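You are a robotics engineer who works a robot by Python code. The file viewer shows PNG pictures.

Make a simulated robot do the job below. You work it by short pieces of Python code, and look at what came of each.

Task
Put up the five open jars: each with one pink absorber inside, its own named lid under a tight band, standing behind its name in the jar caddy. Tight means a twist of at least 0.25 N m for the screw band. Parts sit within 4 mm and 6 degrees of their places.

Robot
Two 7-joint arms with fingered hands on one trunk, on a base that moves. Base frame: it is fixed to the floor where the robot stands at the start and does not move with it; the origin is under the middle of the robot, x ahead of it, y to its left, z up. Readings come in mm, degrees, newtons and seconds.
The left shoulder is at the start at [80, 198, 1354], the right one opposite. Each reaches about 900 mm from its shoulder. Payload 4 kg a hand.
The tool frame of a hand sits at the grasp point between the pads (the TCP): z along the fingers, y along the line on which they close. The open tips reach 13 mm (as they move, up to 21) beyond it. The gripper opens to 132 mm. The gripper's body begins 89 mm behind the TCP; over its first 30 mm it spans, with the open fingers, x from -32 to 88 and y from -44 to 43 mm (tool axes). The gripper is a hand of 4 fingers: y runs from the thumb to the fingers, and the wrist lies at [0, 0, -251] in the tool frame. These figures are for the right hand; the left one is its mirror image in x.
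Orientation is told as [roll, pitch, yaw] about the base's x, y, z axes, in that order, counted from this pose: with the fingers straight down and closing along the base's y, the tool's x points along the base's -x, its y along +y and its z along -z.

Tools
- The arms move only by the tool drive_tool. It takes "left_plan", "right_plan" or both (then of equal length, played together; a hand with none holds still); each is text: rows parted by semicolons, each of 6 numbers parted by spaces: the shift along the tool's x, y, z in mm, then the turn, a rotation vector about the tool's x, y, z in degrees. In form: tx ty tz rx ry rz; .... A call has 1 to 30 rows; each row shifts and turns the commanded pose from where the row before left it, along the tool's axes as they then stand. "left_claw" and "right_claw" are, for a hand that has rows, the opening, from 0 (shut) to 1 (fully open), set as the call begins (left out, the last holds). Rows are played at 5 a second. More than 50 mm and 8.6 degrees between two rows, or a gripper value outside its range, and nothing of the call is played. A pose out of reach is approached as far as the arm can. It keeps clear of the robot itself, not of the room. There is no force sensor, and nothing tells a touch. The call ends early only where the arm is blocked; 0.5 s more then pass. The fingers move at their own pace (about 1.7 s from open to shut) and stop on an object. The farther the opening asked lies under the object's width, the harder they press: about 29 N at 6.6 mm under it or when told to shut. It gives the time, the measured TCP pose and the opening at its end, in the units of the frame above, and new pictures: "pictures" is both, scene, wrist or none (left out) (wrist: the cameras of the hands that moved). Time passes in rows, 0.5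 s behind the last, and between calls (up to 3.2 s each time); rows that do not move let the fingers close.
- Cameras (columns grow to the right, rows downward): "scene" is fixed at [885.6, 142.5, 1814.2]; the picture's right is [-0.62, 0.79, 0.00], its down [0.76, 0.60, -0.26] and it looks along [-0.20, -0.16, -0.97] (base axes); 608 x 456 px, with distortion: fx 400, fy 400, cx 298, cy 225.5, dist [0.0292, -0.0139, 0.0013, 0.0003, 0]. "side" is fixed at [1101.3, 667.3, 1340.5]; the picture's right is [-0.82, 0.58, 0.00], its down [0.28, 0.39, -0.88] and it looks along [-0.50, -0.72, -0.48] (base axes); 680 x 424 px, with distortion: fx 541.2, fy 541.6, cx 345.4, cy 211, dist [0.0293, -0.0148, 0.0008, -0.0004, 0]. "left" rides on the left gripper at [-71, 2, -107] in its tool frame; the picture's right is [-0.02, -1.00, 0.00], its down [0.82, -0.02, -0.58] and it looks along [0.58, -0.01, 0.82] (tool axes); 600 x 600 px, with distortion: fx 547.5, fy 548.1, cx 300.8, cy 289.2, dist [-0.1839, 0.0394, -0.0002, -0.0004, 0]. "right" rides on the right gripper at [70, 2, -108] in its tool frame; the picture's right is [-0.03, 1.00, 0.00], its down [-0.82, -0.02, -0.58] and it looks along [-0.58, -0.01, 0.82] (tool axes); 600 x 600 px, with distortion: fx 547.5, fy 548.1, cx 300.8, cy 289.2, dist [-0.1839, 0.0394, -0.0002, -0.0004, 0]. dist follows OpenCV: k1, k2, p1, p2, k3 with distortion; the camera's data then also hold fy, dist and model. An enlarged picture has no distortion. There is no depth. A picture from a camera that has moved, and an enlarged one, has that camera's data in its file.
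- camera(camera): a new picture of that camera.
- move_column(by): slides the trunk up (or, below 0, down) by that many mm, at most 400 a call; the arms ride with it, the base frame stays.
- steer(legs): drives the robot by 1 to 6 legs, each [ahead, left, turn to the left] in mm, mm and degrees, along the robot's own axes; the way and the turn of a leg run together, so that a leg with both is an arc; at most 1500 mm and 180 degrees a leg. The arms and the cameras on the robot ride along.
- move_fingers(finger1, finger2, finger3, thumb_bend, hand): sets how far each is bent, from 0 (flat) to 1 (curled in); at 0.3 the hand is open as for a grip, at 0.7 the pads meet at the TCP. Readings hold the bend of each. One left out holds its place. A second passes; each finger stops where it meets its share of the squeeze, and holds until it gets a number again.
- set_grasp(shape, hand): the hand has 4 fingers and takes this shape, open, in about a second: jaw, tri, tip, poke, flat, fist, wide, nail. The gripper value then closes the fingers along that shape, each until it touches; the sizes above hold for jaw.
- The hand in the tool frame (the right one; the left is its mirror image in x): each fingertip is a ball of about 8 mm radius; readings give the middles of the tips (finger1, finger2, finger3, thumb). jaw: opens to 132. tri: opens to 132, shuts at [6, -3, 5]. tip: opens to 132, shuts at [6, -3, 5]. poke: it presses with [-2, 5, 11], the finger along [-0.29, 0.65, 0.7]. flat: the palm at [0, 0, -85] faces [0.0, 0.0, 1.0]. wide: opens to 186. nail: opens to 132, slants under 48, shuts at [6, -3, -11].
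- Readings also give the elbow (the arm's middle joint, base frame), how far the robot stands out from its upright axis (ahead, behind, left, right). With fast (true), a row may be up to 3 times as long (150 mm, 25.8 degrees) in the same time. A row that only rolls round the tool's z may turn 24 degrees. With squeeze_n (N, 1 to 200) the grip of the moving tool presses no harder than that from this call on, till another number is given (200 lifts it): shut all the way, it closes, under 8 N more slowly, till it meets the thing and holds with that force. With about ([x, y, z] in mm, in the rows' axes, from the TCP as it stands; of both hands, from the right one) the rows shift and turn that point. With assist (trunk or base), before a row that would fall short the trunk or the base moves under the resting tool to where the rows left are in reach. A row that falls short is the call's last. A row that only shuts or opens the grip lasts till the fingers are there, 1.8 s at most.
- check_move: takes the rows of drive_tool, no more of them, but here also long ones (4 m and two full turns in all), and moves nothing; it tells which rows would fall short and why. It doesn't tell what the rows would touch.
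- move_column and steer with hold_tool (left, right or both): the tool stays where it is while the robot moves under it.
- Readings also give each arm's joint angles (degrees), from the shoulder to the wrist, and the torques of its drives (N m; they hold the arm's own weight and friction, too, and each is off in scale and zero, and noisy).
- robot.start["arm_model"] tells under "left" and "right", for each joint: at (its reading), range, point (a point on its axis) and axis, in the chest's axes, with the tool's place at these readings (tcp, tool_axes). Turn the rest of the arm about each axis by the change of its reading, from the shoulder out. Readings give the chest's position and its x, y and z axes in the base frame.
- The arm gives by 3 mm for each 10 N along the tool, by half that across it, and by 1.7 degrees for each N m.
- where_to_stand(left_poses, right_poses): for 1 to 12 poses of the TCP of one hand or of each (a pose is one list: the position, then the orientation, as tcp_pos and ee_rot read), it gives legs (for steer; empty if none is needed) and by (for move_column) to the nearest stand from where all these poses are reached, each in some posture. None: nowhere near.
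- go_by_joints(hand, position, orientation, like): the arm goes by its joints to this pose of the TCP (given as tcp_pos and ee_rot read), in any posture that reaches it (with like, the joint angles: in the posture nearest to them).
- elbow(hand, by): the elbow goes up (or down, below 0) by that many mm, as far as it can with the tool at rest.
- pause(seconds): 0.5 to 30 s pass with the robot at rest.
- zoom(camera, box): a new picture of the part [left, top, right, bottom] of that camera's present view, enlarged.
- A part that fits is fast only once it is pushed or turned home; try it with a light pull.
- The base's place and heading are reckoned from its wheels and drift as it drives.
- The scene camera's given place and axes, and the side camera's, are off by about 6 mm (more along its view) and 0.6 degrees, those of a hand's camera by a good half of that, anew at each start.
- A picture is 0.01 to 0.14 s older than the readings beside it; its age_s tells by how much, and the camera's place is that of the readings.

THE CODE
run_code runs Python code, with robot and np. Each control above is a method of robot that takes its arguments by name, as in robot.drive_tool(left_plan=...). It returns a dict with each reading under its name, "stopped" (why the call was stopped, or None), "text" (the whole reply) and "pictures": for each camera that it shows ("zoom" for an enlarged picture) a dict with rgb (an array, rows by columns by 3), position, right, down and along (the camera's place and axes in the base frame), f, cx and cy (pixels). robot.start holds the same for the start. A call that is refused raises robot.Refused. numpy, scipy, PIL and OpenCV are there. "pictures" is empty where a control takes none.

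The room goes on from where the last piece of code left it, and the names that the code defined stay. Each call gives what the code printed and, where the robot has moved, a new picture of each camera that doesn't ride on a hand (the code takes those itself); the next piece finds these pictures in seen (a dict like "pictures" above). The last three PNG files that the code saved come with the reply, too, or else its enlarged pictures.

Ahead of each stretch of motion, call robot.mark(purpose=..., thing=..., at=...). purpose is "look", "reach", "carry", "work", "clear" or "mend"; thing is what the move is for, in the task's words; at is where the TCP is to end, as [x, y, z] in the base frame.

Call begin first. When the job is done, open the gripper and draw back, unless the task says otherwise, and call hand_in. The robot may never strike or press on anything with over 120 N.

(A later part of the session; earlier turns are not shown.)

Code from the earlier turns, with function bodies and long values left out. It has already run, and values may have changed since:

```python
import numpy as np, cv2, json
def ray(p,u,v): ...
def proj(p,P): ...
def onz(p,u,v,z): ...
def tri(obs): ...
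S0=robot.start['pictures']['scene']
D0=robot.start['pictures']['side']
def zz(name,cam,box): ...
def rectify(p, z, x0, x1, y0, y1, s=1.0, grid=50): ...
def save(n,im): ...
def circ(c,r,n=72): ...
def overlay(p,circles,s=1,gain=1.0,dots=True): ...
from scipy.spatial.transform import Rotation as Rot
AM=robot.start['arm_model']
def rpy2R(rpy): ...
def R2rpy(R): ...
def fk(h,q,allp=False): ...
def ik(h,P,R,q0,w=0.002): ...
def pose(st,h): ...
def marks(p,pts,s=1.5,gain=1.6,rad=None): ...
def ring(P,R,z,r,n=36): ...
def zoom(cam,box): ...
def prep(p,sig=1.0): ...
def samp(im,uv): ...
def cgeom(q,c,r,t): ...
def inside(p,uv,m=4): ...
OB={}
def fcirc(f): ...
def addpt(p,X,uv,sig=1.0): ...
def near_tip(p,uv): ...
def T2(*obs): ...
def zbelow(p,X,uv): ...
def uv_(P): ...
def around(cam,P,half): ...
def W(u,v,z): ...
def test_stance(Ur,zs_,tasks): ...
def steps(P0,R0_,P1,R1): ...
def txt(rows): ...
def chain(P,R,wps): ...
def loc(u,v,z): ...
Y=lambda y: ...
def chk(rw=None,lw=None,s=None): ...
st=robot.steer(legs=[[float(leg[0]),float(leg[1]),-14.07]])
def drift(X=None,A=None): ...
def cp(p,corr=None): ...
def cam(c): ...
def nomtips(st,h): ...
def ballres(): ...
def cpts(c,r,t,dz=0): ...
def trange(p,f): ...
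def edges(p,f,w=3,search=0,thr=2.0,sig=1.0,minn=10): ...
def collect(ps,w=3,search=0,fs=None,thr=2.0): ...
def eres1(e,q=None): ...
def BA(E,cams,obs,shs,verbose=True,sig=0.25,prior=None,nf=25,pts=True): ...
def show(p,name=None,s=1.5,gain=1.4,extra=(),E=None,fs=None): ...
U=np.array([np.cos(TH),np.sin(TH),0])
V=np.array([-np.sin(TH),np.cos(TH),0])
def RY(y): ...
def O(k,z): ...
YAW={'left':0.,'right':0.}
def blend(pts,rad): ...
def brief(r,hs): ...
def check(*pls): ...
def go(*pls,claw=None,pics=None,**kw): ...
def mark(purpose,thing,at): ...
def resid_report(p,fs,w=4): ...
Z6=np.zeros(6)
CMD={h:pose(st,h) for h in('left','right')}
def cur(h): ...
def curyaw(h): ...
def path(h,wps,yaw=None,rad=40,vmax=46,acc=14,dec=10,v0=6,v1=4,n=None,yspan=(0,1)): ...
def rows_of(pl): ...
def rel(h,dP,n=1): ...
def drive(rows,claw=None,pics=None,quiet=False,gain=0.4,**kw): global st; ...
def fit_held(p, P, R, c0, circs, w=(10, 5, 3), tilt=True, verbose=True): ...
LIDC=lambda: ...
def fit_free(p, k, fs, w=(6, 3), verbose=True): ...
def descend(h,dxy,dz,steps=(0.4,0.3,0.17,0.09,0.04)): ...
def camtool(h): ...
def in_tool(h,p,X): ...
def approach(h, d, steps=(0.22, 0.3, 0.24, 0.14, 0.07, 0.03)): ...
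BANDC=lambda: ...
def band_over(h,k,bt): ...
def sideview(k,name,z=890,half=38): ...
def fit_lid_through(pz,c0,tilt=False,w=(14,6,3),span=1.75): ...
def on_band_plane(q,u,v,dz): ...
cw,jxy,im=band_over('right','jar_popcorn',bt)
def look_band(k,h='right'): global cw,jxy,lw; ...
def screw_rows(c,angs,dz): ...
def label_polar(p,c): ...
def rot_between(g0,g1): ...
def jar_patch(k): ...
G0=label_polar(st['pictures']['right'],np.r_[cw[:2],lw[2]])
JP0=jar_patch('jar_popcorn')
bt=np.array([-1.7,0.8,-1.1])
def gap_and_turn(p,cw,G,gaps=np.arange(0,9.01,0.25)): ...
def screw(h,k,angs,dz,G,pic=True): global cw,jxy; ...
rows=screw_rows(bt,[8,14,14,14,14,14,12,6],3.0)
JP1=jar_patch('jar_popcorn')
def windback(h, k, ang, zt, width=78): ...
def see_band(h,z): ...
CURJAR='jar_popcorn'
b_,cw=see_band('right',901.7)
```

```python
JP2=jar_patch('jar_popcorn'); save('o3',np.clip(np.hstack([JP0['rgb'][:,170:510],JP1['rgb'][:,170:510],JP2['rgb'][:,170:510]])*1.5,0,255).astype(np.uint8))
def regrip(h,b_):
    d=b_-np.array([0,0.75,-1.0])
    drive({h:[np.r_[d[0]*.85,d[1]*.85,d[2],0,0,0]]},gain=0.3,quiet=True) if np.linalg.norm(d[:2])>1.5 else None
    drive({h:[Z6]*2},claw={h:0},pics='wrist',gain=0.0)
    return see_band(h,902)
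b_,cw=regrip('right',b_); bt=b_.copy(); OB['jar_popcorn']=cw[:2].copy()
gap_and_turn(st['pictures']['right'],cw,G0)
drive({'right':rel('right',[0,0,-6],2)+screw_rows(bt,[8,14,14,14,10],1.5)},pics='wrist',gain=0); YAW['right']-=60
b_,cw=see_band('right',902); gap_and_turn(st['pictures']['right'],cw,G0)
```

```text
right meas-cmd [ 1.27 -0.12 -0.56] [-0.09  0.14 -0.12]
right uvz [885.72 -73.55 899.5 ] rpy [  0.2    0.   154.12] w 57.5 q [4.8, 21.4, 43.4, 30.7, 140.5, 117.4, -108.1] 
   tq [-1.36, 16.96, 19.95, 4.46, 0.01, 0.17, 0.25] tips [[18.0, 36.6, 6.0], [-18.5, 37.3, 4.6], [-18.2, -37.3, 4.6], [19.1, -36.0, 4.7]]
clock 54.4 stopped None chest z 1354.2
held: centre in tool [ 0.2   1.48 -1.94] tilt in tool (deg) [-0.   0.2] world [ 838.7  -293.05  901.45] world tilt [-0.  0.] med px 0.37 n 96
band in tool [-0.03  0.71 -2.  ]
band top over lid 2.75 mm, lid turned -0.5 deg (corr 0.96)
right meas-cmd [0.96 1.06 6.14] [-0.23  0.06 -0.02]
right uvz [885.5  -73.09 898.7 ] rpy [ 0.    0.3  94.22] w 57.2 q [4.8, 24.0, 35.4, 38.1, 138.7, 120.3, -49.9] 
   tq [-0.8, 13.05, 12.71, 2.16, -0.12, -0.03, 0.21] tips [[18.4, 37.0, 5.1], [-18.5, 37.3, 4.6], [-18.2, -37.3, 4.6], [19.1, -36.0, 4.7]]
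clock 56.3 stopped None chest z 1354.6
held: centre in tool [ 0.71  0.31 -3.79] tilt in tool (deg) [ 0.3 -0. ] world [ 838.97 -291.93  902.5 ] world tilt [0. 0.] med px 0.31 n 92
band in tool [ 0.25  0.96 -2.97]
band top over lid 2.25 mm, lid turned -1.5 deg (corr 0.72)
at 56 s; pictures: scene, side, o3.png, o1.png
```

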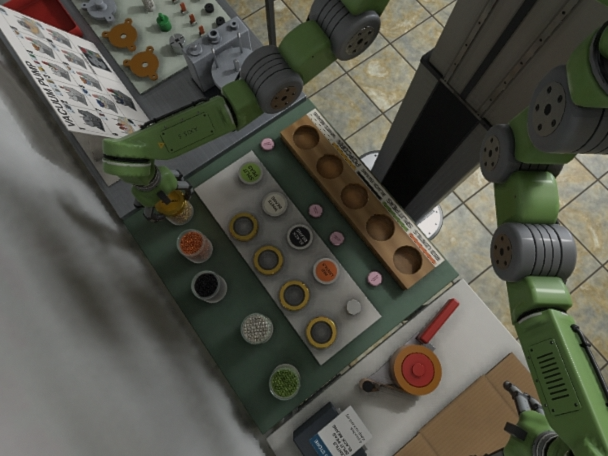

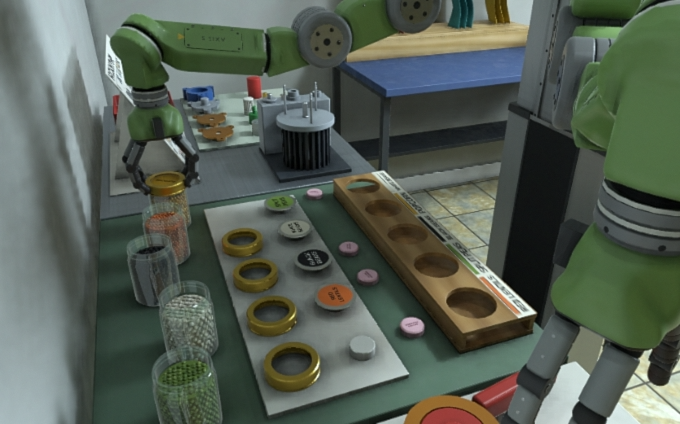

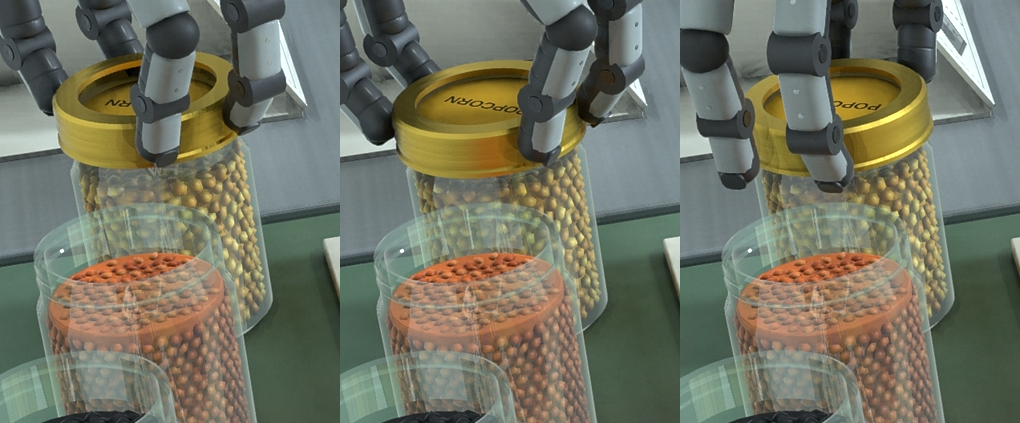

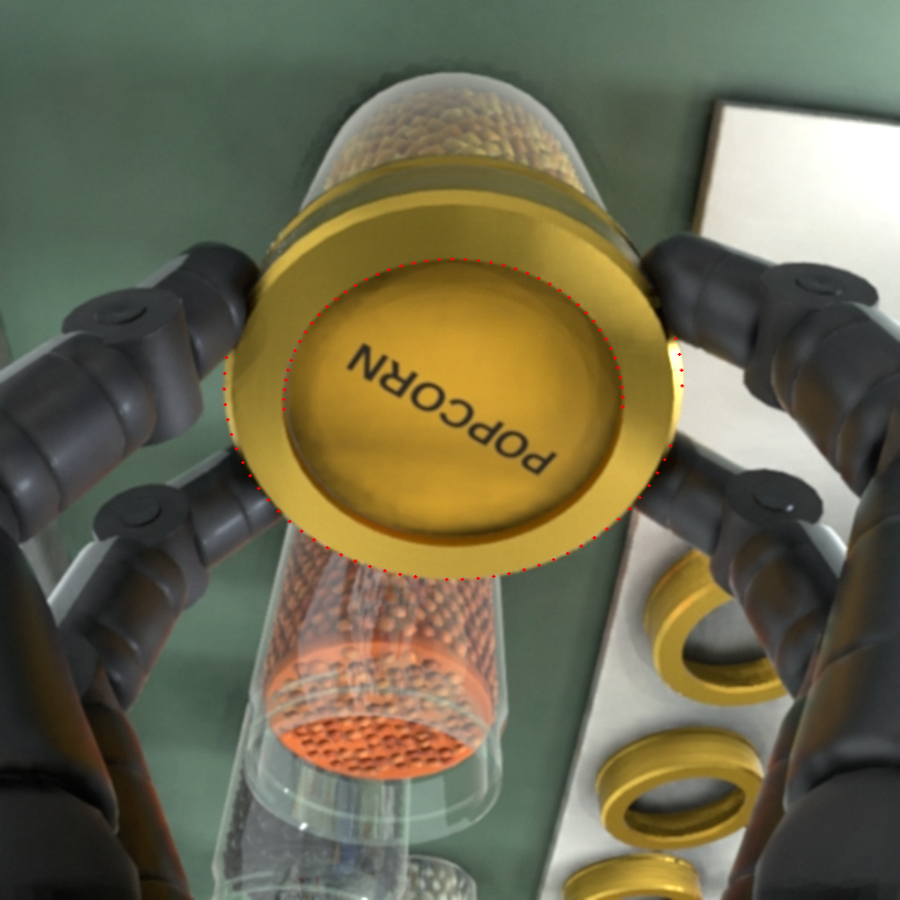

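```python
def turn(h,angs,dz,G):
    global cw,bt
    drive({h:screw_rows(bt,angs,dz)},pics='wrist',gain=0); YAW[h]-=float(np.sum(angs))
    b_,cw=see_band(h,901.5); r=gap_and_turn(st['pictures'][h],cw,G); print('   yaw',YAW[h],'j7 torque',st[h+'_joint torques'][6]); return r
bt=np.array([0.1,0.8,-3])
turn('right',[8,14,14,14,10],0.8,G0)
```

```text
right meas-cmd [2.9  1.14 6.24] [ 0.13 -0.18 -0.12]
right uvz [887.1 -73.3 898. ] rpy [ 0.   -0.2  34.12] w 57.2 q [5.0, 25.5, 29.9, 43.2, 138.2, 121.8, 9.1] 
   tq [-0.8, 13.54, 12.47, 1.93, -0.21, -0.13, 0.29] tips [[18.2, 35.9, 5.4], [-18.5, 37.3, 4.6], [-18.2, -37.3, 4.6], [19.1, -36.0, 4.7]]
clock 57.8 stopped None chest z 1356.9
held: centre in tool [ 1.69  0.96 -2.91] tilt in tool (deg) [-0.2  0. ] world [ 838.98 -291.57  900.91] world tilt [0. 0.] med px 0.24 n 96
band in tool [ 0.2   0.93 -2.96]
band top over lid 2.50 mm, lid turned -2.0 deg (corr 0.66)
   yaw 34.0 j7 torque 0.29
at 58 s; pictures: scene, side, o1.png
```

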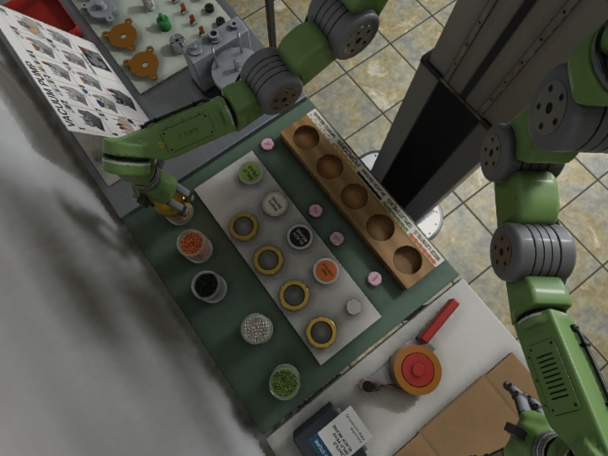

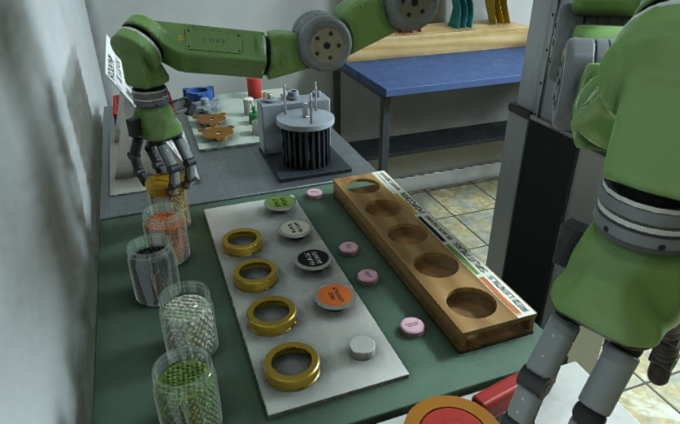

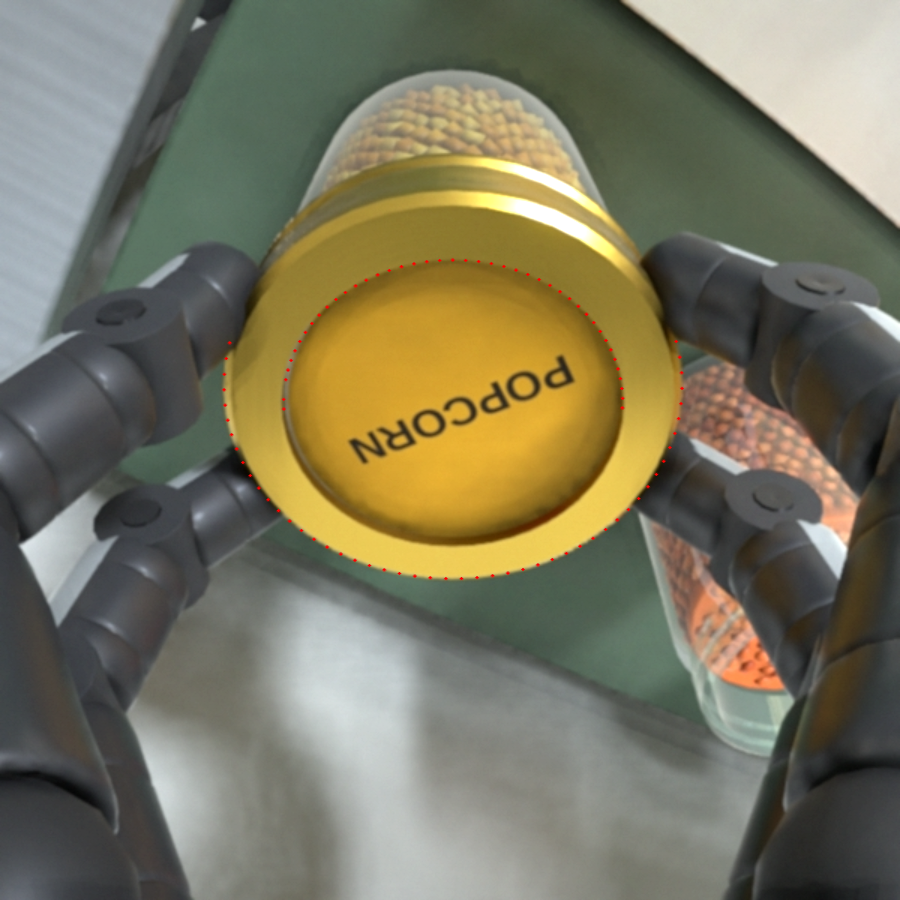

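```python
turn('right',[7,11,11,10,6],1.2,G0)
```

```text
right meas-cmd [1.81 0.78 7.34] [-0.2  -0.31  0.18]
right uvz [885.55 -74.11 897.9 ] rpy [ -0.1   -0.4  -10.58] w 57.0 q [5.0, 26.8, 25.0, 48.3, 136.8, 123.8, 52.7] 
   tq [-1.02, 13.11, 12.88, 1.83, -0.24, -0.05, 0.3] tips [[18.2, 35.9, 5.4], [-18.5, 37.3, 4.6], [-18.2, -37.3, 4.6], [19.1, -36.0, 4.7]]
clock 59.3 stopped None chest z 1356.8
held: centre in tool [-1.04 -0.34 -2.16] tilt in tool (deg) [-0.4 -0.1] world [ 839.98 -293.03  900.07] world tilt [-0. -0.] med px 0.25 n 93
band in tool [ 0.13  0.9  -2.91]
band top over lid 2.25 mm, lid turned -30.0 deg (corr 0.83)
   yaw -11.0 j7 torque 0.3
at 59 s; pictures: scene, side, o1.png
```

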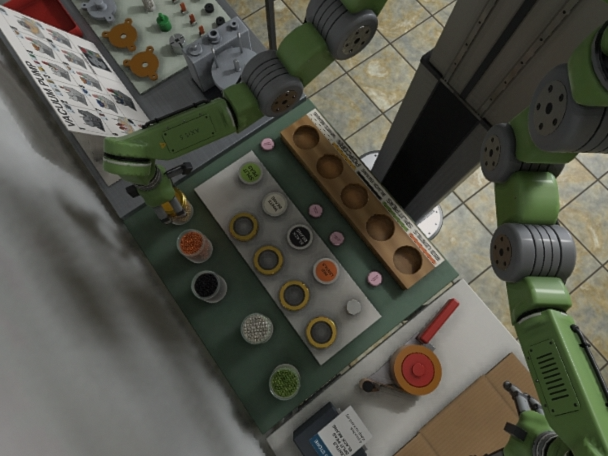

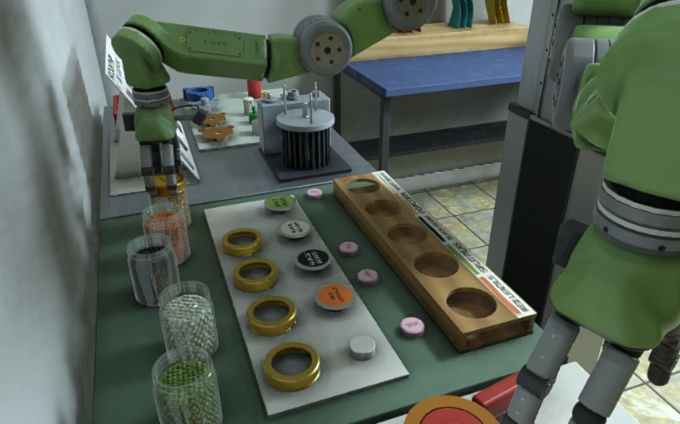

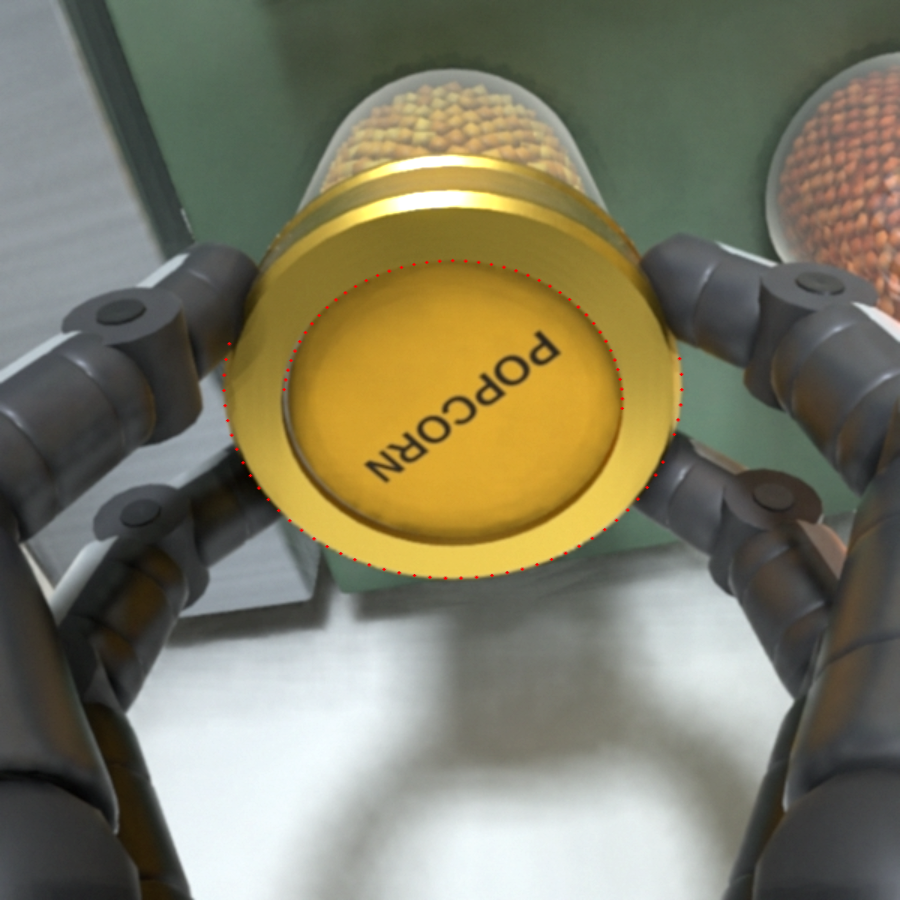

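```python
JP3=jar_patch('jar_popcorn'); save('o3',np.clip(cv2.resize(np.hstack([JP2['rgb'][100:340,220:480],JP3['rgb'][100:340,220:480]]),None,fx=2.2,fy=2.2,interpolation=cv2.INTER_CUBIC)*1.5,0,255).astype(np.uint8))
def Rhold(h,az,tilt):
    # az: direction of the fingers in the table frame (0 = +U, -90 = -V); tilt below level; camera up
    d=np.cos(np.radians(az))*U+np.sin(np.radians(az))*V; Zv=np.array([0,0,1.]); t=np.radians(tilt)
    z=d*np.cos(t)-Zv*np.sin(t); up=Zv*np.cos(t)+d*np.sin(t); x=-up if h=='left' else up
    return np.stack([x,np.cross(z,x),z],1)
def chestT():
    return np.array(st['chest position']),np.array(st['chest axes']).T
def ikw(h,P,R,q0):
    c,A=chestT(); q,err=ik(h,A.T@(P-c),A.T@R,np.array(q0,float)); pts=fk(h,q,True)[2]@A.T+c
    return q,err,np.array([np.r_[uv_(x),x[2]] for x in pts])
for S,az in (((720,230,920),-90),((720,230,920),-75),((720,150,920),-90),((700,450,940),-90)):
    for q0 in ([20,0,50,40,90,120,60],[20,0,50,40,-90,-120,60],[20,0,50,40,20,120,60]):
        q,err,pts=ikw('left',W(*S),Rhold('left',az,10),q0); print(S,az,np.round(q),round(err,1),'j4',pts[3].round(),'j5',pts[4].round(),'wrist',pts[5].round())
print(st['left_joint angles'])
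```

```text
(720, 230, 920) -90 [ 13.   7.  37.  38. 164. 164.  89.] 79.6 j4 [ 508.  404. 1096.] j5 [ 597.  426. 1047.] wrist [ 797.  474. 1020.]
(720, 230, 920) -90 [   5.   38.  -17.    2. -164. -164.   15.] 161.0 j4 [ 544.  383. 1080.] j5 [549. 383. 976.] wrist [629. 390. 785.]
(720, 230, 920) -90 [ 13.   7.  37.  38. 164. 164.  89.] 79.6 j4 [ 508.  404. 1096.] j5 [ 597.  426. 1047.] wrist [ 797.  474. 1020.]
(720, 230, 920) -75 [ 14.  18. -12.  98. 164. 164. 114.] 107.1 j4 [ 449.  392. 1033.] j5 [ 549.  418. 1022.] wrist [ 744.  468. 1073.]
(720, 230, 920) -75 [   7.   43.  -26.    2. -164. -164.    7.] 146.4 j4 [ 543.  391. 1083.] j5 [540. 390. 979.] wrist [606. 398. 782.]
(720, 230, 920) -75 [  18.  -29.   67.   32. -136.  109.  125.] 0.0 j4 [ 395.  381. 1100.] j5 [ 471.  407. 1033.] wrist [656. 469. 964.]
(720, 150, 920) -90 [  1.  27. -12.  84. 164. 164. 108.] 105.3 j4 [ 501.  369. 1053.] j5 [ 603.  371. 1033.] wrist [ 807.  376. 1065.]
(720, 150, 920) -90 [  -4.   46.  -26.    2. -164. -164.   11.] 154.9 j4 [ 558.  350. 1093.] j5 [560. 350. 989.] wrist [637. 344. 796.]
(720, 150, 920) -90 [  1.  27. -12.  84. 164. 164. 108.] 105.3 j4 [ 501.  369. 1053.] j5 [ 603.  371. 1033.] wrist [ 807.  376. 1065.]
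(700, 450, 940) -90 [ 43.  15.  48.   2. 164. 164.  67.] 17.3 j4 [ 500.  510. 1151.] j5 [ 553.  561. 1077.] wrist [690. 690. 990.]
(700, 450, 940) -90 [  40.   17.  -12.   58. -164. -164.   67.] 182.9 j4 [ 421.  429. 1031.] j5 [474. 474. 954.] wrist [614. 594. 858.]
(700, 450, 940) -90 [ 43.  15.  48.   2. 164. 164.  67.] 17.3 j4 [ 500.  510. 1151.] j5 [ 553.  561. 1077.] wrist [690. 690. 990.]
[51.0, -5.4, 80.2, 39.6, 116.6, 152.2, -95.1]
at 59 s; pictures: o3.png
```

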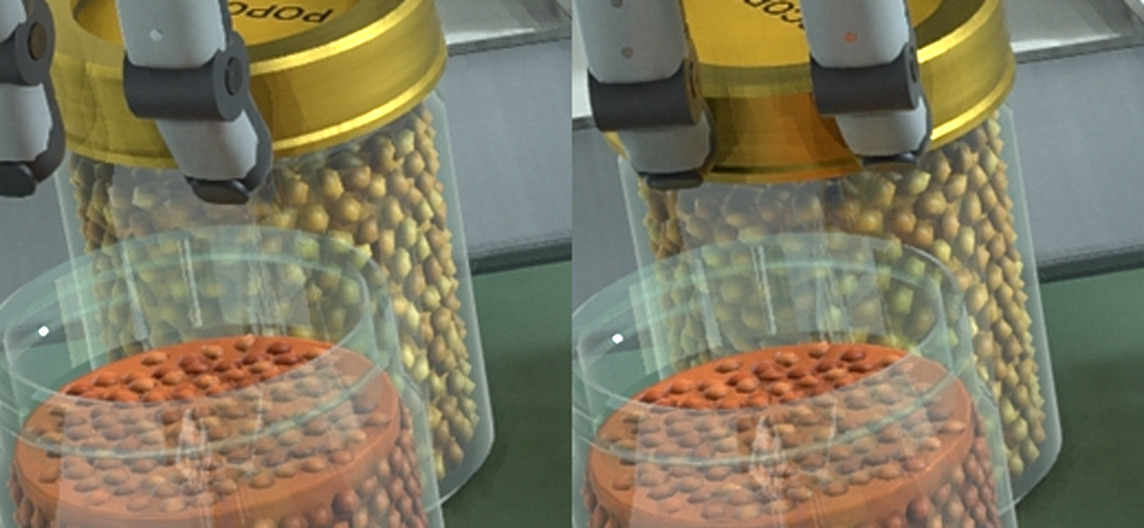

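```python
rng=np.random.default_rng(0)
def sols(h,P,R,n=14):
    out=[]; lo,hi=np.array(AM[h]['range']).T
    for i in range(n):
        q0=rng.uniform(lo,hi); q0[:4]=[20,-10,50,45]
        q,err,pts=ikw(h,P,R,q0)
        if err<0.5 and not any(np.abs(q[4:]-o[0][4:]).max()<25 for o in out): out.append((q,pts))
    return out
for S,az in (((720,230,930),-90),((720,200,930),-75),((720,200,930),-60),((700,450,950),-90),((740,450,950),-75)):
    for q,pts in sols('left',W(*S),Rhold('left',az,10)): print(S,az,np.round(q),'j3',pts[2].round(),'j4',pts[3].round(),'j5',pts[4].round(),'wrist',pts[5].round())
for y in (0,180):
    for q,pts in sols('left',O('jar_white',900),RY(y)): print('down',y,np.round(q))
```

```text
(720, 230, 930) -90 [  16.   -4.   28.   58. -151.  133.  120.] j3 [ 337.  363. 1189.] j4 [ 435.  392. 1051.] j5 [ 523.  418. 1002.] wrist [720. 477. 974.]
(720, 230, 930) -90 [  16.  -11.   72.    2.  117. -125.   14.] j3 [ 317.  356. 1192.] j4 [ 474.  404. 1143.] j5 [ 543.  424. 1067.] wrist [720. 477. 974.]
(720, 200, 930) -75 [  13.  -33.   91.    2.  113. -101.    2.] j3 [ 259.  345. 1216.] j4 [ 416.  382. 1157.] j5 [ 481.  397. 1077.] wrist [656. 439. 974.]
(720, 200, 930) -75 [  13.  -32.   66.   40. -132.  103.  132.] j3 [ 261.  345. 1214.] j4 [ 381.  374. 1095.] j5 [ 463.  393. 1033.] wrist [656. 439. 974.]
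(720, 200, 930) -75 [  13.  -15.   22.   78.  114. -106.   30.] j3 [ 306.  356. 1194.] j4 [ 363.  369. 1032.] j5 [455. 391. 989.] wrist [656. 439. 974.]
(720, 200, 930) -60 [ 11. -34.  39.  77. 106. -83.  19.] j3 [ 255.  348. 1218.] j4 [ 305.  357. 1053.] j5 [ 395.  375. 1004.] wrist [596. 414. 974.]
(720, 200, 930) -60 [  11.  -46.   66.   53. -118.   82.  143.] j3 [ 229.  342. 1240.] j4 [ 319.  360. 1095.] j5 [ 401.  376. 1032.] wrist [596. 414. 974.]
(740, 450, 950) -75 [  44.   10.   54.    2.  126. -146.   28.] j3 [ 369.  387. 1191.] j4 [ 488.  504. 1150.] j5 [ 541.  556. 1078.] wrist [676. 689. 994.]
down 0 [  -8.   27.   54.    2.   31. -101.  129.]
down 0 [  -8.   27.   35.   33.  141.  117. -122.]
down 180 [ -8.  27.  54.   2. 149. 101.  66.]
down 180 [  -8.   27.   54.    2.   31. -101.  -51.]
at 59 s; pictures: none, as the robot has not moved
```

```python
WAIT_L=(W(750,480,975),Rhold('left',-60,8))
q,err,pts=ikw('left',*WAIT_L,[45,-5,55,30,115,-120,20]); print(np.round(q),err,pts.round())
qa=np.array(st['left_joint angles']); c,A=chestT()
for f in np.linspace(0,1,11):
    T,Rr_,pp=fk('left',qa+(q-qa)*f,True); T=A@T+c; w_=A@pp[5]+c; print(round(f,1),np.r_[uv_(T),T[2]].round(),'wrist',np.r_[uv_(w_),w_[2]].round())
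QWL=q
q2,err,pts=ikw('left',W(730,200,935),Rhold('left',-75,8),q); print(np.round(q2),err,pts.round())
print(R2rpy(WAIT_L[1]))
```

```text
[  50.   -4.   59.   21.  128. -136.   33.] 7.340710121986577e-05 [[ 348.  366. 1457.]
 [ 348.  366. 1357.]
 [ 339.  356. 1189.]
 [ 441.  476. 1121.]
 [ 496.  542. 1062.]
 [ 626.  696. 1010.]
 [ 660.  636. 1000.]]
0.0 [ 629.  715. 1021.] wrist [ 628.  716. 1273.]
0.1 [ 596.  805. 1013.] wrist [ 632.  719. 1247.]
0.2 [ 598.  887. 1035.] wrist [ 636.  722. 1220.]
0.3 [ 638.  943. 1074.] wrist [ 638.  723. 1194.]
0.4 [ 704.  960. 1115.] wrist [ 639.  722. 1167.]
0.5 [ 779.  930. 1145.] wrist [ 640.  721. 1140.]
0.6 [ 844.  858. 1155.] wrist [ 639.  718. 1114.]
0.7 [ 879.  757. 1141.] wrist [ 637.  714. 1087.]
0.8 [ 874.  647. 1103.] wrist [ 634.  709. 1061.]
0.9 [ 828.  548. 1045.] wrist [ 630.  703. 1035.]
1.0 [750. 480. 975.] wrist [ 626.  696. 1010.]
[  13.  -29.   63.   39.  115. -104.   16.] 0.0001706118366483382 [[ 348.  366. 1457.]
 [ 348.  366. 1357.]
 [ 269.  347. 1209.]
 [ 391.  376. 1091.]
 [ 472.  395. 1029.]
 [ 666.  440.  970.]
 [ 684.  373.  960.]]
[  0.   -82.   -74.42]
at 59 s; pictures: none, as the robot has not moved
```

```python
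for tgt,az in (((720,300,955),-75),((700,280,945),-75)):
    q,err,pts=ikw('left',W(*tgt),Rhold('left',az,8),[20,-20,55,35,115,-110,20]); print(np.round(q),err)
    for f in np.linspace(0,1,11):
        T,Rr_,pp=fk('left',qa+(q-qa)*f,True); T=A@T+c; Rw=A@Rr_
        tp=[T+Rw@np.array([x,y,13]) for x in(-27,27) for y in(-82,82)]
        print(round(f,1),np.r_[uv_(T),T[2]].round(),'max U',round(max(uv_(x)[0] for x in tp)),'max V',round(max(uv_(x)[1] for x in tp)),'min z',round(min(x[2] for x in tp)))
save('o1',rectify(cp(S0),801,500,1150,250,800,1.2))
for uv in ((124,219),(262,440)): print(uv_(onz(cp(S0),*uv,801.5)))
```

```text
[  29.  -24.   64.   36.  124. -128.   29.] 5.337149880477406e-05
0.0 [ 629.  715. 1021.] max U 715 max V 768 min z 1008
0.1 [ 606.  789. 1009.] max U 689 max V 840 min z 984
0.2 [ 622.  856. 1026.] max U 704 max V 896 min z 997
0.3 [ 675.  894. 1060.] max U 758 max V 923 min z 1028
0.4 [ 754.  888. 1097.] max U 835 max V 934 min z 1062
0.5 [ 835.  832. 1123.] max U 907 max V 896 min z 1090
0.6 [ 897.  732. 1130.] max U 948 max V 812 min z 1103
0.7 [ 920.  605. 1115.] max U 939 max V 688 min z 1089
0.8 [ 894.  475. 1077.] max U 944 max V 543 min z 1047
0.9 [ 823.  367. 1021.] max U 896 max V 409 min z 990
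1.0 [720. 300. 955.] max U 804 max V 312 min z 926
[  28.  -30.   65.   40.  123. -125.   27.] 4.435110756833909e-05
0.0 [ 629.  715. 1021.] max U 715 max V 768 min z 1008
0.1 [ 605.  786. 1007.] max U 689 max V 837 min z 981
0.2 [ 620.  850. 1022.] max U 702 max V 891 min z 991
0.3 [ 672.  887. 1053.] max U 755 max V 916 min z 1022
0.4 [ 749.  879. 1087.] max U 831 max V 925 min z 1054
0.5 [ 829.  822. 1110.] max U 900 max V 886 min z 1079
0.6 [ 889.  720. 1116.] max U 940 max V 801 min z 1089
0.7 [ 911.  592. 1099.] max U 930 max V 675 min z 1071
0.8 [ 883.  460. 1062.] max U 932 max V 529 min z 1031
0.9 [ 808.  349. 1008.] max U 880 max V 392 min z 976
1.0 [700. 280. 945.] max U 784 max V 292 min z 916
[1013.51 -146.91]
[1028.11  500.66]
at 59 s; pictures: o1.png
```

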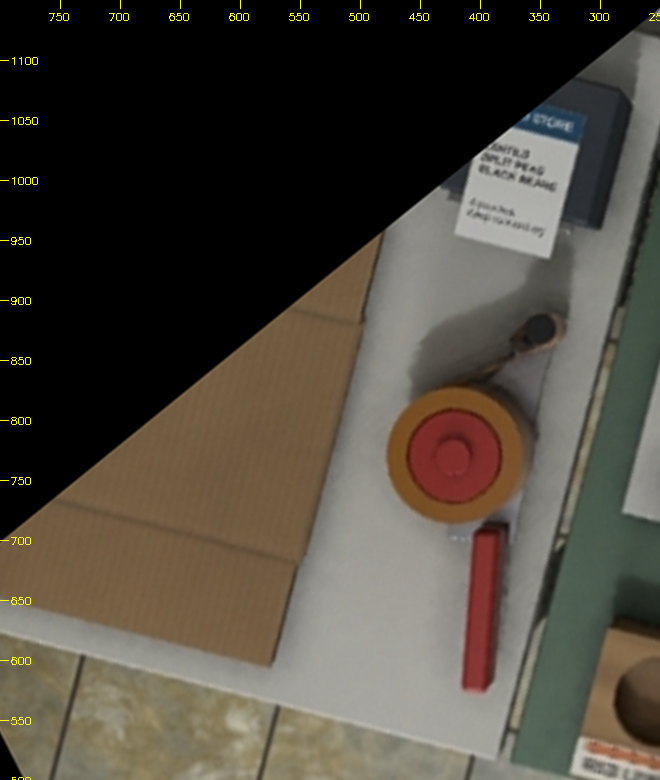

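```python
READY_L=(W(712,300,945),Rhold('left',-75,8))
pl=path('left',[W(700,600,1025),W(700,450,1030)],yaw=140,rad=80)
print(check(pl))
q1,err,pts=ikw('left',*pl['wps'][-1],qa); q,err,pts=ikw('left',*READY_L,[20,-20,55,35,115,-110,20]); print(q1.round(),q.round())
for f in np.linspace(0,1,11):
    T,Rr_,pp=fk('left',q1+(q-q1)*f,True); T=A@T+c; Rw=A@Rr_
    tp=[T+Rw@np.array([x,y,13]) for x in(-27,27) for y in(-82,82)]
    print(round(f,1),np.r_[uv_(T),T[2]].round(),'max U',round(max(uv_(x)[0] for x in tp)),'max V',round(max(uv_(x)[1] for x in tp)),'min z',round(min(x[2] for x in tp)))
```

```text
every row is in reach
[ 13. -32.  95.  55. 106. 164. -38.] [  30.  -25.   64.   36.  124. -128.   28.]
0.0 [ 700.  450. 1030.] max U 773 max V 530 min z 1017
0.1 [ 706.  557. 1019.] max U 785 max V 631 min z 978
0.2 [ 737.  642. 1037.] max U 821 max V 697 min z 976
0.3 [ 790.  690. 1069.] max U 875 max V 717 min z 999
0.4 [ 851.  692. 1102.] max U 928 max V 747 min z 1032
0.5 [ 905.  652. 1123.] max U 965 max V 728 min z 1059
0.6 [ 935.  579. 1124.] max U 969 max V 665 min z 1070
0.7 [ 931.  489. 1104.] max U 961 max V 572 min z 1060
0.8 [ 888.  401. 1064.] max U 943 max V 468 min z 1028
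0.9 [ 811.  334. 1009.] max U 885 max V 373 min z 979
1.0 [712. 300. 945.] max U 796 max V 312 min z 916
at 59 s; pictures: scene, side
```

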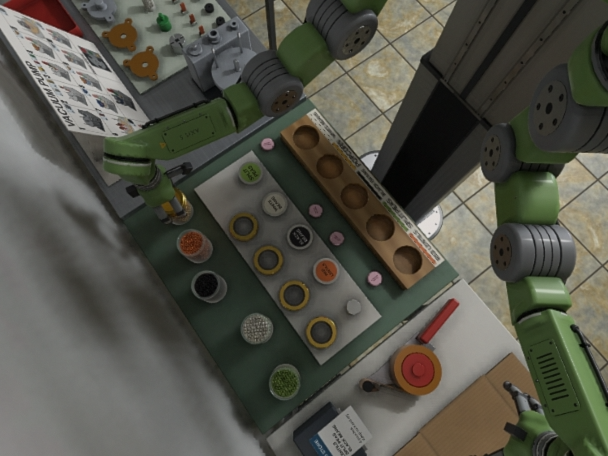

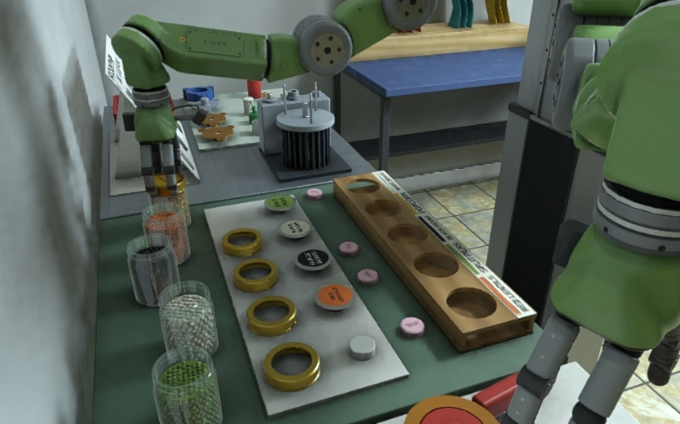

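```python
pl=path('left',[W(675,600,1022),W(675,480,1022)],yaw=140,rad=80)
c_=check(pl); print(c_)
if 'short' in c_: pl=path('left',[W(700,600,1025),W(700,450,1030)],yaw=140,rad=80)
mark('reach','popcorn jar, to hold it',READY_L[0])
rowsL=rows_of(pl)
drive({'left':rowsL,'right':rel('right',[0,0,5.0],3)},claw={'left':100},gain=0.0,quiet=True); YAW['left']=140
assert not st['stopped']
brief(st,['left','right'])
st=robot.go_by_joints(hand='left',position=[float(x) for x in READY_L[0]],orientation=[float(x) for x in R2rpy(READY_L[1])],like=[float(x) for x in q])
brief(st,['left','right']); print(st['left_elbow'])
CMD['left']=pose(st,'left'); print(CMD['left'][0]-READY_L[0],np.degrees(Rot.from_matrix(CMD['left'][1]@READY_L[1].T).as_rotvec()))
L5=cam('left'); show(L5,'o1')
```

```text
every row is in reach
left uvz [ 675.81  482.19 1020.4 ] rpy [  0.    -0.3  140.32] w 99.2 q [19.1, -35.3, 92.6, 60.9, 104.6, 164.9, -44.4] 
   tq [0.31, 6.85, 12.81, 5.57, -0.1, -0.09, -0.09] tips [[-17.3, 57.8, 5.2], [18.3, 57.6, 5.3], [17.7, -58.6, 5.4], [-17.7, -58.0, 5.1]]
right uvz [886.45 -74.39 897.1 ] rpy [ -0.1   -0.1  -10.68] w 57.0 q [5.0, 26.5, 25.3, 48.4, 136.4, 124.4, 52.6] 
   tq [-0.51, 14.58, 14.89, 2.98, -0.4, 0.17, 0.15] tips [[18.2, 35.9, 5.4], [-18.5, 37.3, 4.6], [-18.2, -37.3, 4.6], [19.1, -36.0, 4.7]]
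clock 62.3 stopped None chest z 1358.0
left uvz [712.52 300.09 945.9 ] rpy [  0.4  -81.8  -75.28] w 99.2 q [30.1, -24.9, 62.6, 37.7, 124.2, -128.5, 29.0] 
   tq [0.09, 7.42, 10.97, 5.19, 0.9, 0.38, 0.03] tips [[-17.3, 57.8, 5.2], [18.3, 57.6, 5.3], [17.7, -58.6, 5.4], [-17.7, -58.0, 5.1]]
right uvz [886.11 -74.69 897.1 ] rpy [ -0.1   -0.1  -10.68] w 57.3 q [5.0, 27.0, 24.0, 49.7, 135.9, 125.2, 52.1] 
   tq [-1.51, 14.69, 15.16, 3.08, -0.09, 0.06, 0.18] tips [[18.2, 35.9, 5.4], [-18.5, 37.3, 4.6], [-18.2, -37.3, 4.6], [19.1, -36.0, 4.7]]
clock 68.7 stopped None chest z 1356.0
[485.8, 282.8, 1093.7]
[ 0.52 -0.04  0.9 ] [ 0.2  -0.05  0.12]
at 69 s; pictures: scene, side, o1.png
```

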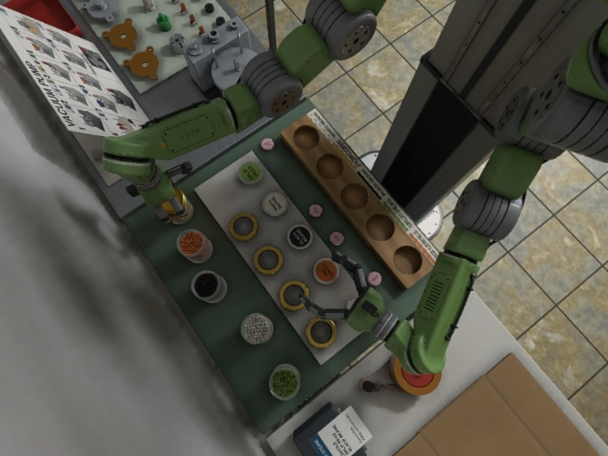

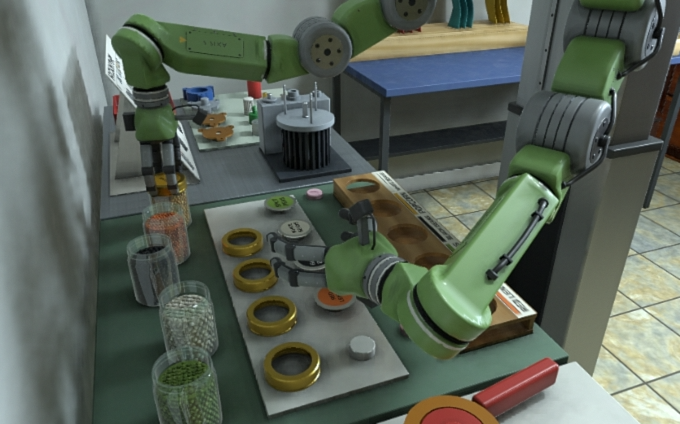

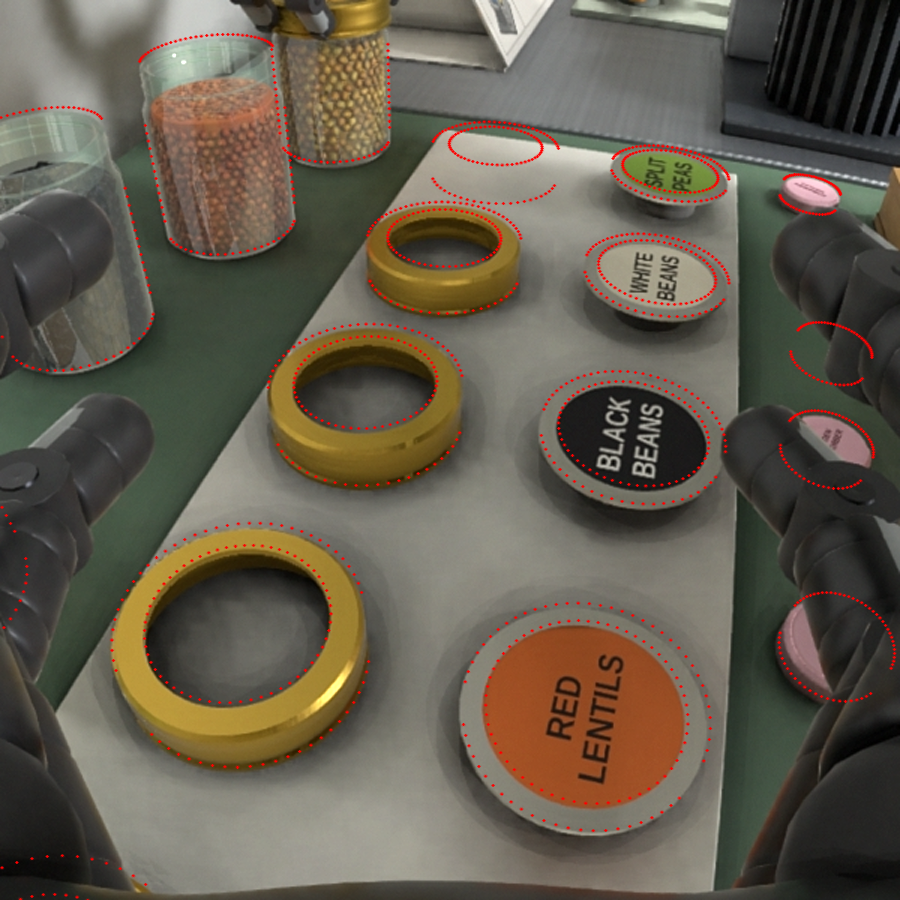

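```python
from scipy.spatial.transform import Slerp
def pathR(h,wps,R1,rad=40,vmax=46,acc=14,dec=10,v0=6,v1=4,n=None,delay=0):
    P0,R0_=CMD[h]
    C=blend([P0]+list(wps),rad); s=np.r_[0,np.cumsum(np.linalg.norm(np.diff(C,axis=0),axis=1))]; L=s[-1]
    g=np.linspace(0,L,400); v=np.minimum(np.minimum(np.sqrt(v0**2+2*acc*g),np.sqrt(v1**2+2*dec*(L-g))),vmax)
    tt=np.r_[0,np.cumsum(np.diff(g)/(0.5*(v[1:]+v[:-1])))]
    ang=np.degrees(Rot.from_matrix(R0_.T@R1).magnitude())
    N=max(int(np.ceil(tt[-1])),1,int(np.ceil(ang/7.6)),n or 0)
    f=np.arange(1,N+1)/N; sN=np.interp(f*tt[-1],tt,g); PP=np.stack([np.interp(sN,s,C[:,i]) for i in range(3)],1)
    fr=0.85*f+0.15*(3*f**2-2*f**3) if ang/N>5 else sN/L
    RR=Slerp([0,1],Rot.from_matrix([R0_,R1]))(np.clip(fr,0,1)).as_matrix()
    return dict(h=h,wps=[(P0,R0_)]*delay+[(PP[i],RR[i]) for i in range(N)],yaw=YAW[h])
mark('work','popcorn jar, light pull on its band',O('jar_popcorn',910))
drive({'right':rel('right',[0,0,14],3)},pics='wrist',gain=0.6)
b_,cw=see_band('right',909); gap_and_turn(st['pictures']['right'],cw,G0); sideview('jar_popcorn','o2',z=860,half=50);
```

```text
right meas-cmd [0.41 0.79 2.34] [-0.16  0.    0.08]
right uvz [884.2  -74.46 911.9 ] rpy [ -0.2   -0.1  -10.68] w 57.3 q [4.8, 26.2, 26.4, 50.2, 133.7, 128.5, 50.1] 
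   tq [-0.67, 18.26, 19.4, 3.99, -0.09, 0.11, 0.21] tips [[18.2, 35.9, 5.4], [-18.5, 37.3, 4.6], [-18.2, -37.3, 4.6], [19.1, -36.0, 4.7]]
clock 70.6 stopped None chest z 1356.5
held: centre in tool [-1.49  1.51 -1.07] tilt in tool (deg) [-0.1 -0.2] world [ 839.79 -291.56  912.97] world tilt [-0.  0.] med px 0.22 n 94
band in tool [-0.03  0.79 -2.55]
band top over lid 2.25 mm, lid turned -30.0 deg (corr 0.82)
at 71 s; pictures: scene, side, o1.png, o2.png
```

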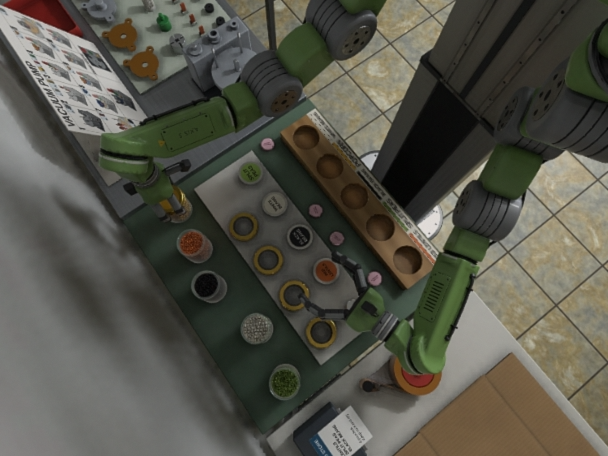

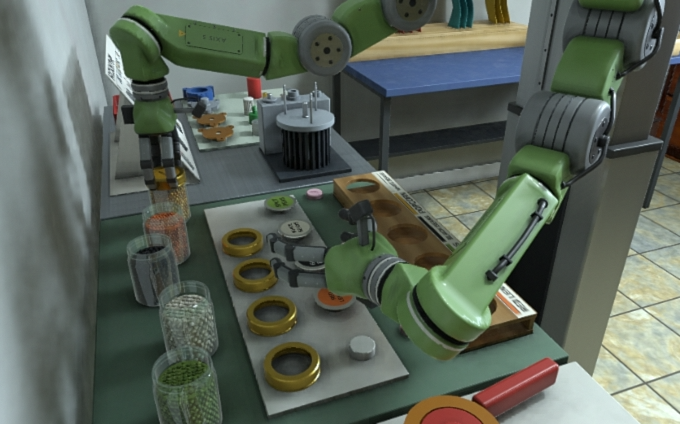

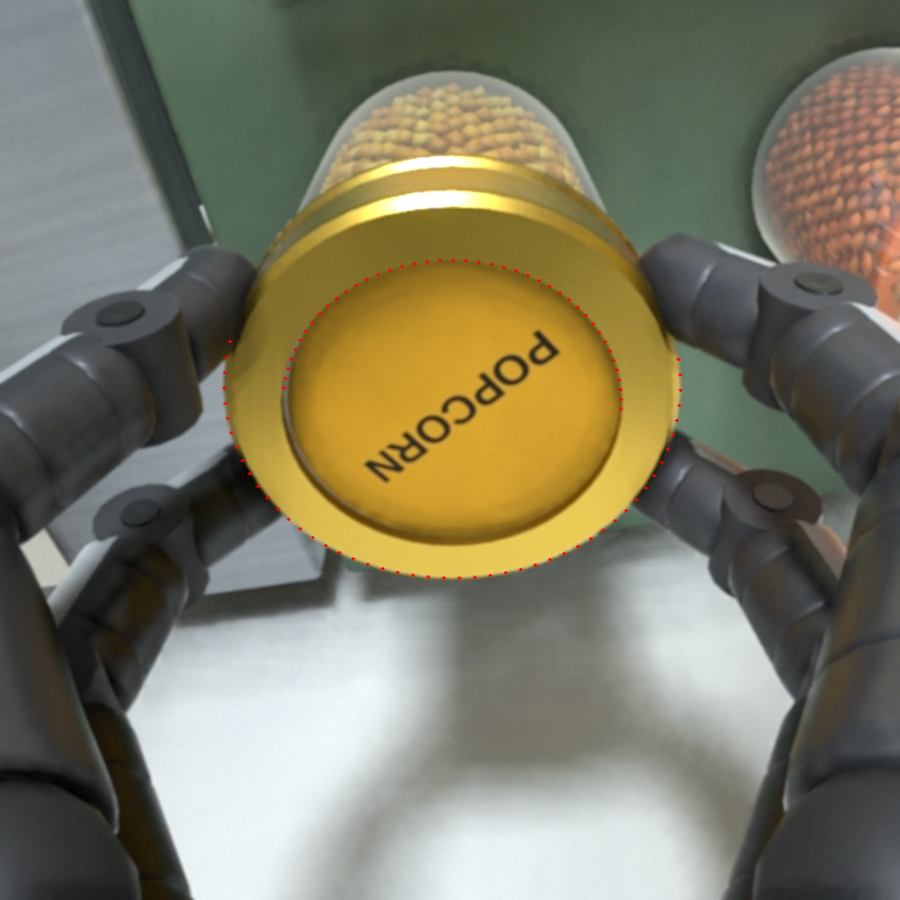

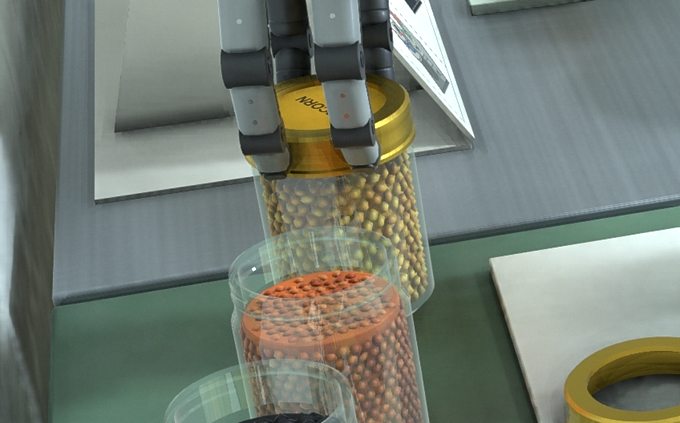

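```python
RHL=Rhold('left',-75,8); S_L=W(733,215,0)
def holder_pose(h,S,RH,zb): return np.r_[S[:2],zb+33]-RH@np.array([0,0,3.0])
P=CMD['right'][0]; ax=RHL[:,2]*[1,1,0]; ax/=np.linalg.norm(ax)
pr=path('right',[P+[0,0,84]-25*U,S_L+150*ax+[0,0,996],S_L+[0,0,996]-RY(30)@np.array([0,0.8,0])],yaw=30,rad=[70,80],vmax=36,acc=8,dec=6,v0=5,v1=3,yspan=(0.15,0.9))
HP=holder_pose('left',S_L,RHL,900)
pl=pathR('left',[HP],RHL,vmax=16,acc=4,dec=3,v0=3,v1=2); pl=pathR('left',[HP],RHL,vmax=16,acc=4,dec=3,v0=3,v1=2,delay=len(pr['wps'])+1-len(pl['wps']))
print(len(pr['wps']),len(pl['wps']),check(pl,pr))
mark('carry','popcorn jar to the holding hand',S_L+[0,0,996])
go(pl,pr,pics='wrist')
Lp=st['pictures']['left']; save('o1',np.clip(cv2.resize(Lp['rgb'],None,fx=1.5,fy=1.5)*1.4,0,255).astype(np.uint8))
Pr,Rr=pose(st,'right'); Pl,Rl=pose(st,'left'); jc=Pr+Rr@np.array([0,0.8,63.]); print('jar axis in left tool',Rl.T@(jc-Pl))
u,v=proj(cp(D0),jc)[0]; save('o2',np.clip(zoom('side',[u-80,v-75,u+100,v+45])['rgb']*1.5,0,255).astype(np.uint8))
```

```text
15 16 every row is in reach
left meas-cmd [ 0.58  0.44 -0.72] [-0.1   0.01  0.32]
right meas-cmd [ 1.93 -0.42 -1.2 ] [ 0.11  0.34 -0.08]
left uvz [732.68 218.44 932.7 ] rpy [ -0.1  -82.1  -74.58] w 99.2 q [16.1, -26.0, 59.0, 41.9, 116.6, -108.2, 19.3] 
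   tq [0.3, 6.39, 11.02, 5.23, 0.94, 0.26, -0.08] tips [[-17.3, 57.8, 5.2], [18.3, 57.6, 5.3], [17.7, -58.6, 5.4], [-17.7, -58.0, 5.1]]
right uvz [735.38 214.38 994.8 ] rpy [ 0.2   0.3  29.92] w 57.3 q [-32.1, 0.8, 61.8, 54.3, 109.8, 159.9, 22.2] 
   tq [-1.29, 14.23, 19.08, 3.79, -0.06, 0.09, 0.24] tips [[18.2, 35.9, 5.4], [-18.5, 37.3, 4.6], [-18.2, -37.3, 4.6], [19.1, -36.0, 4.7]]
clock 75.0 stopped None chest z 1356.1
left rows 16 err [ 0.58  0.44 -0.72]
right rows 15 err [ 1.94 -0.42 -1.2 ]
jar axis in left tool [0.38 0.95 3.81]
at 75 s; pictures: scene, side, o1.png, o2.png
```

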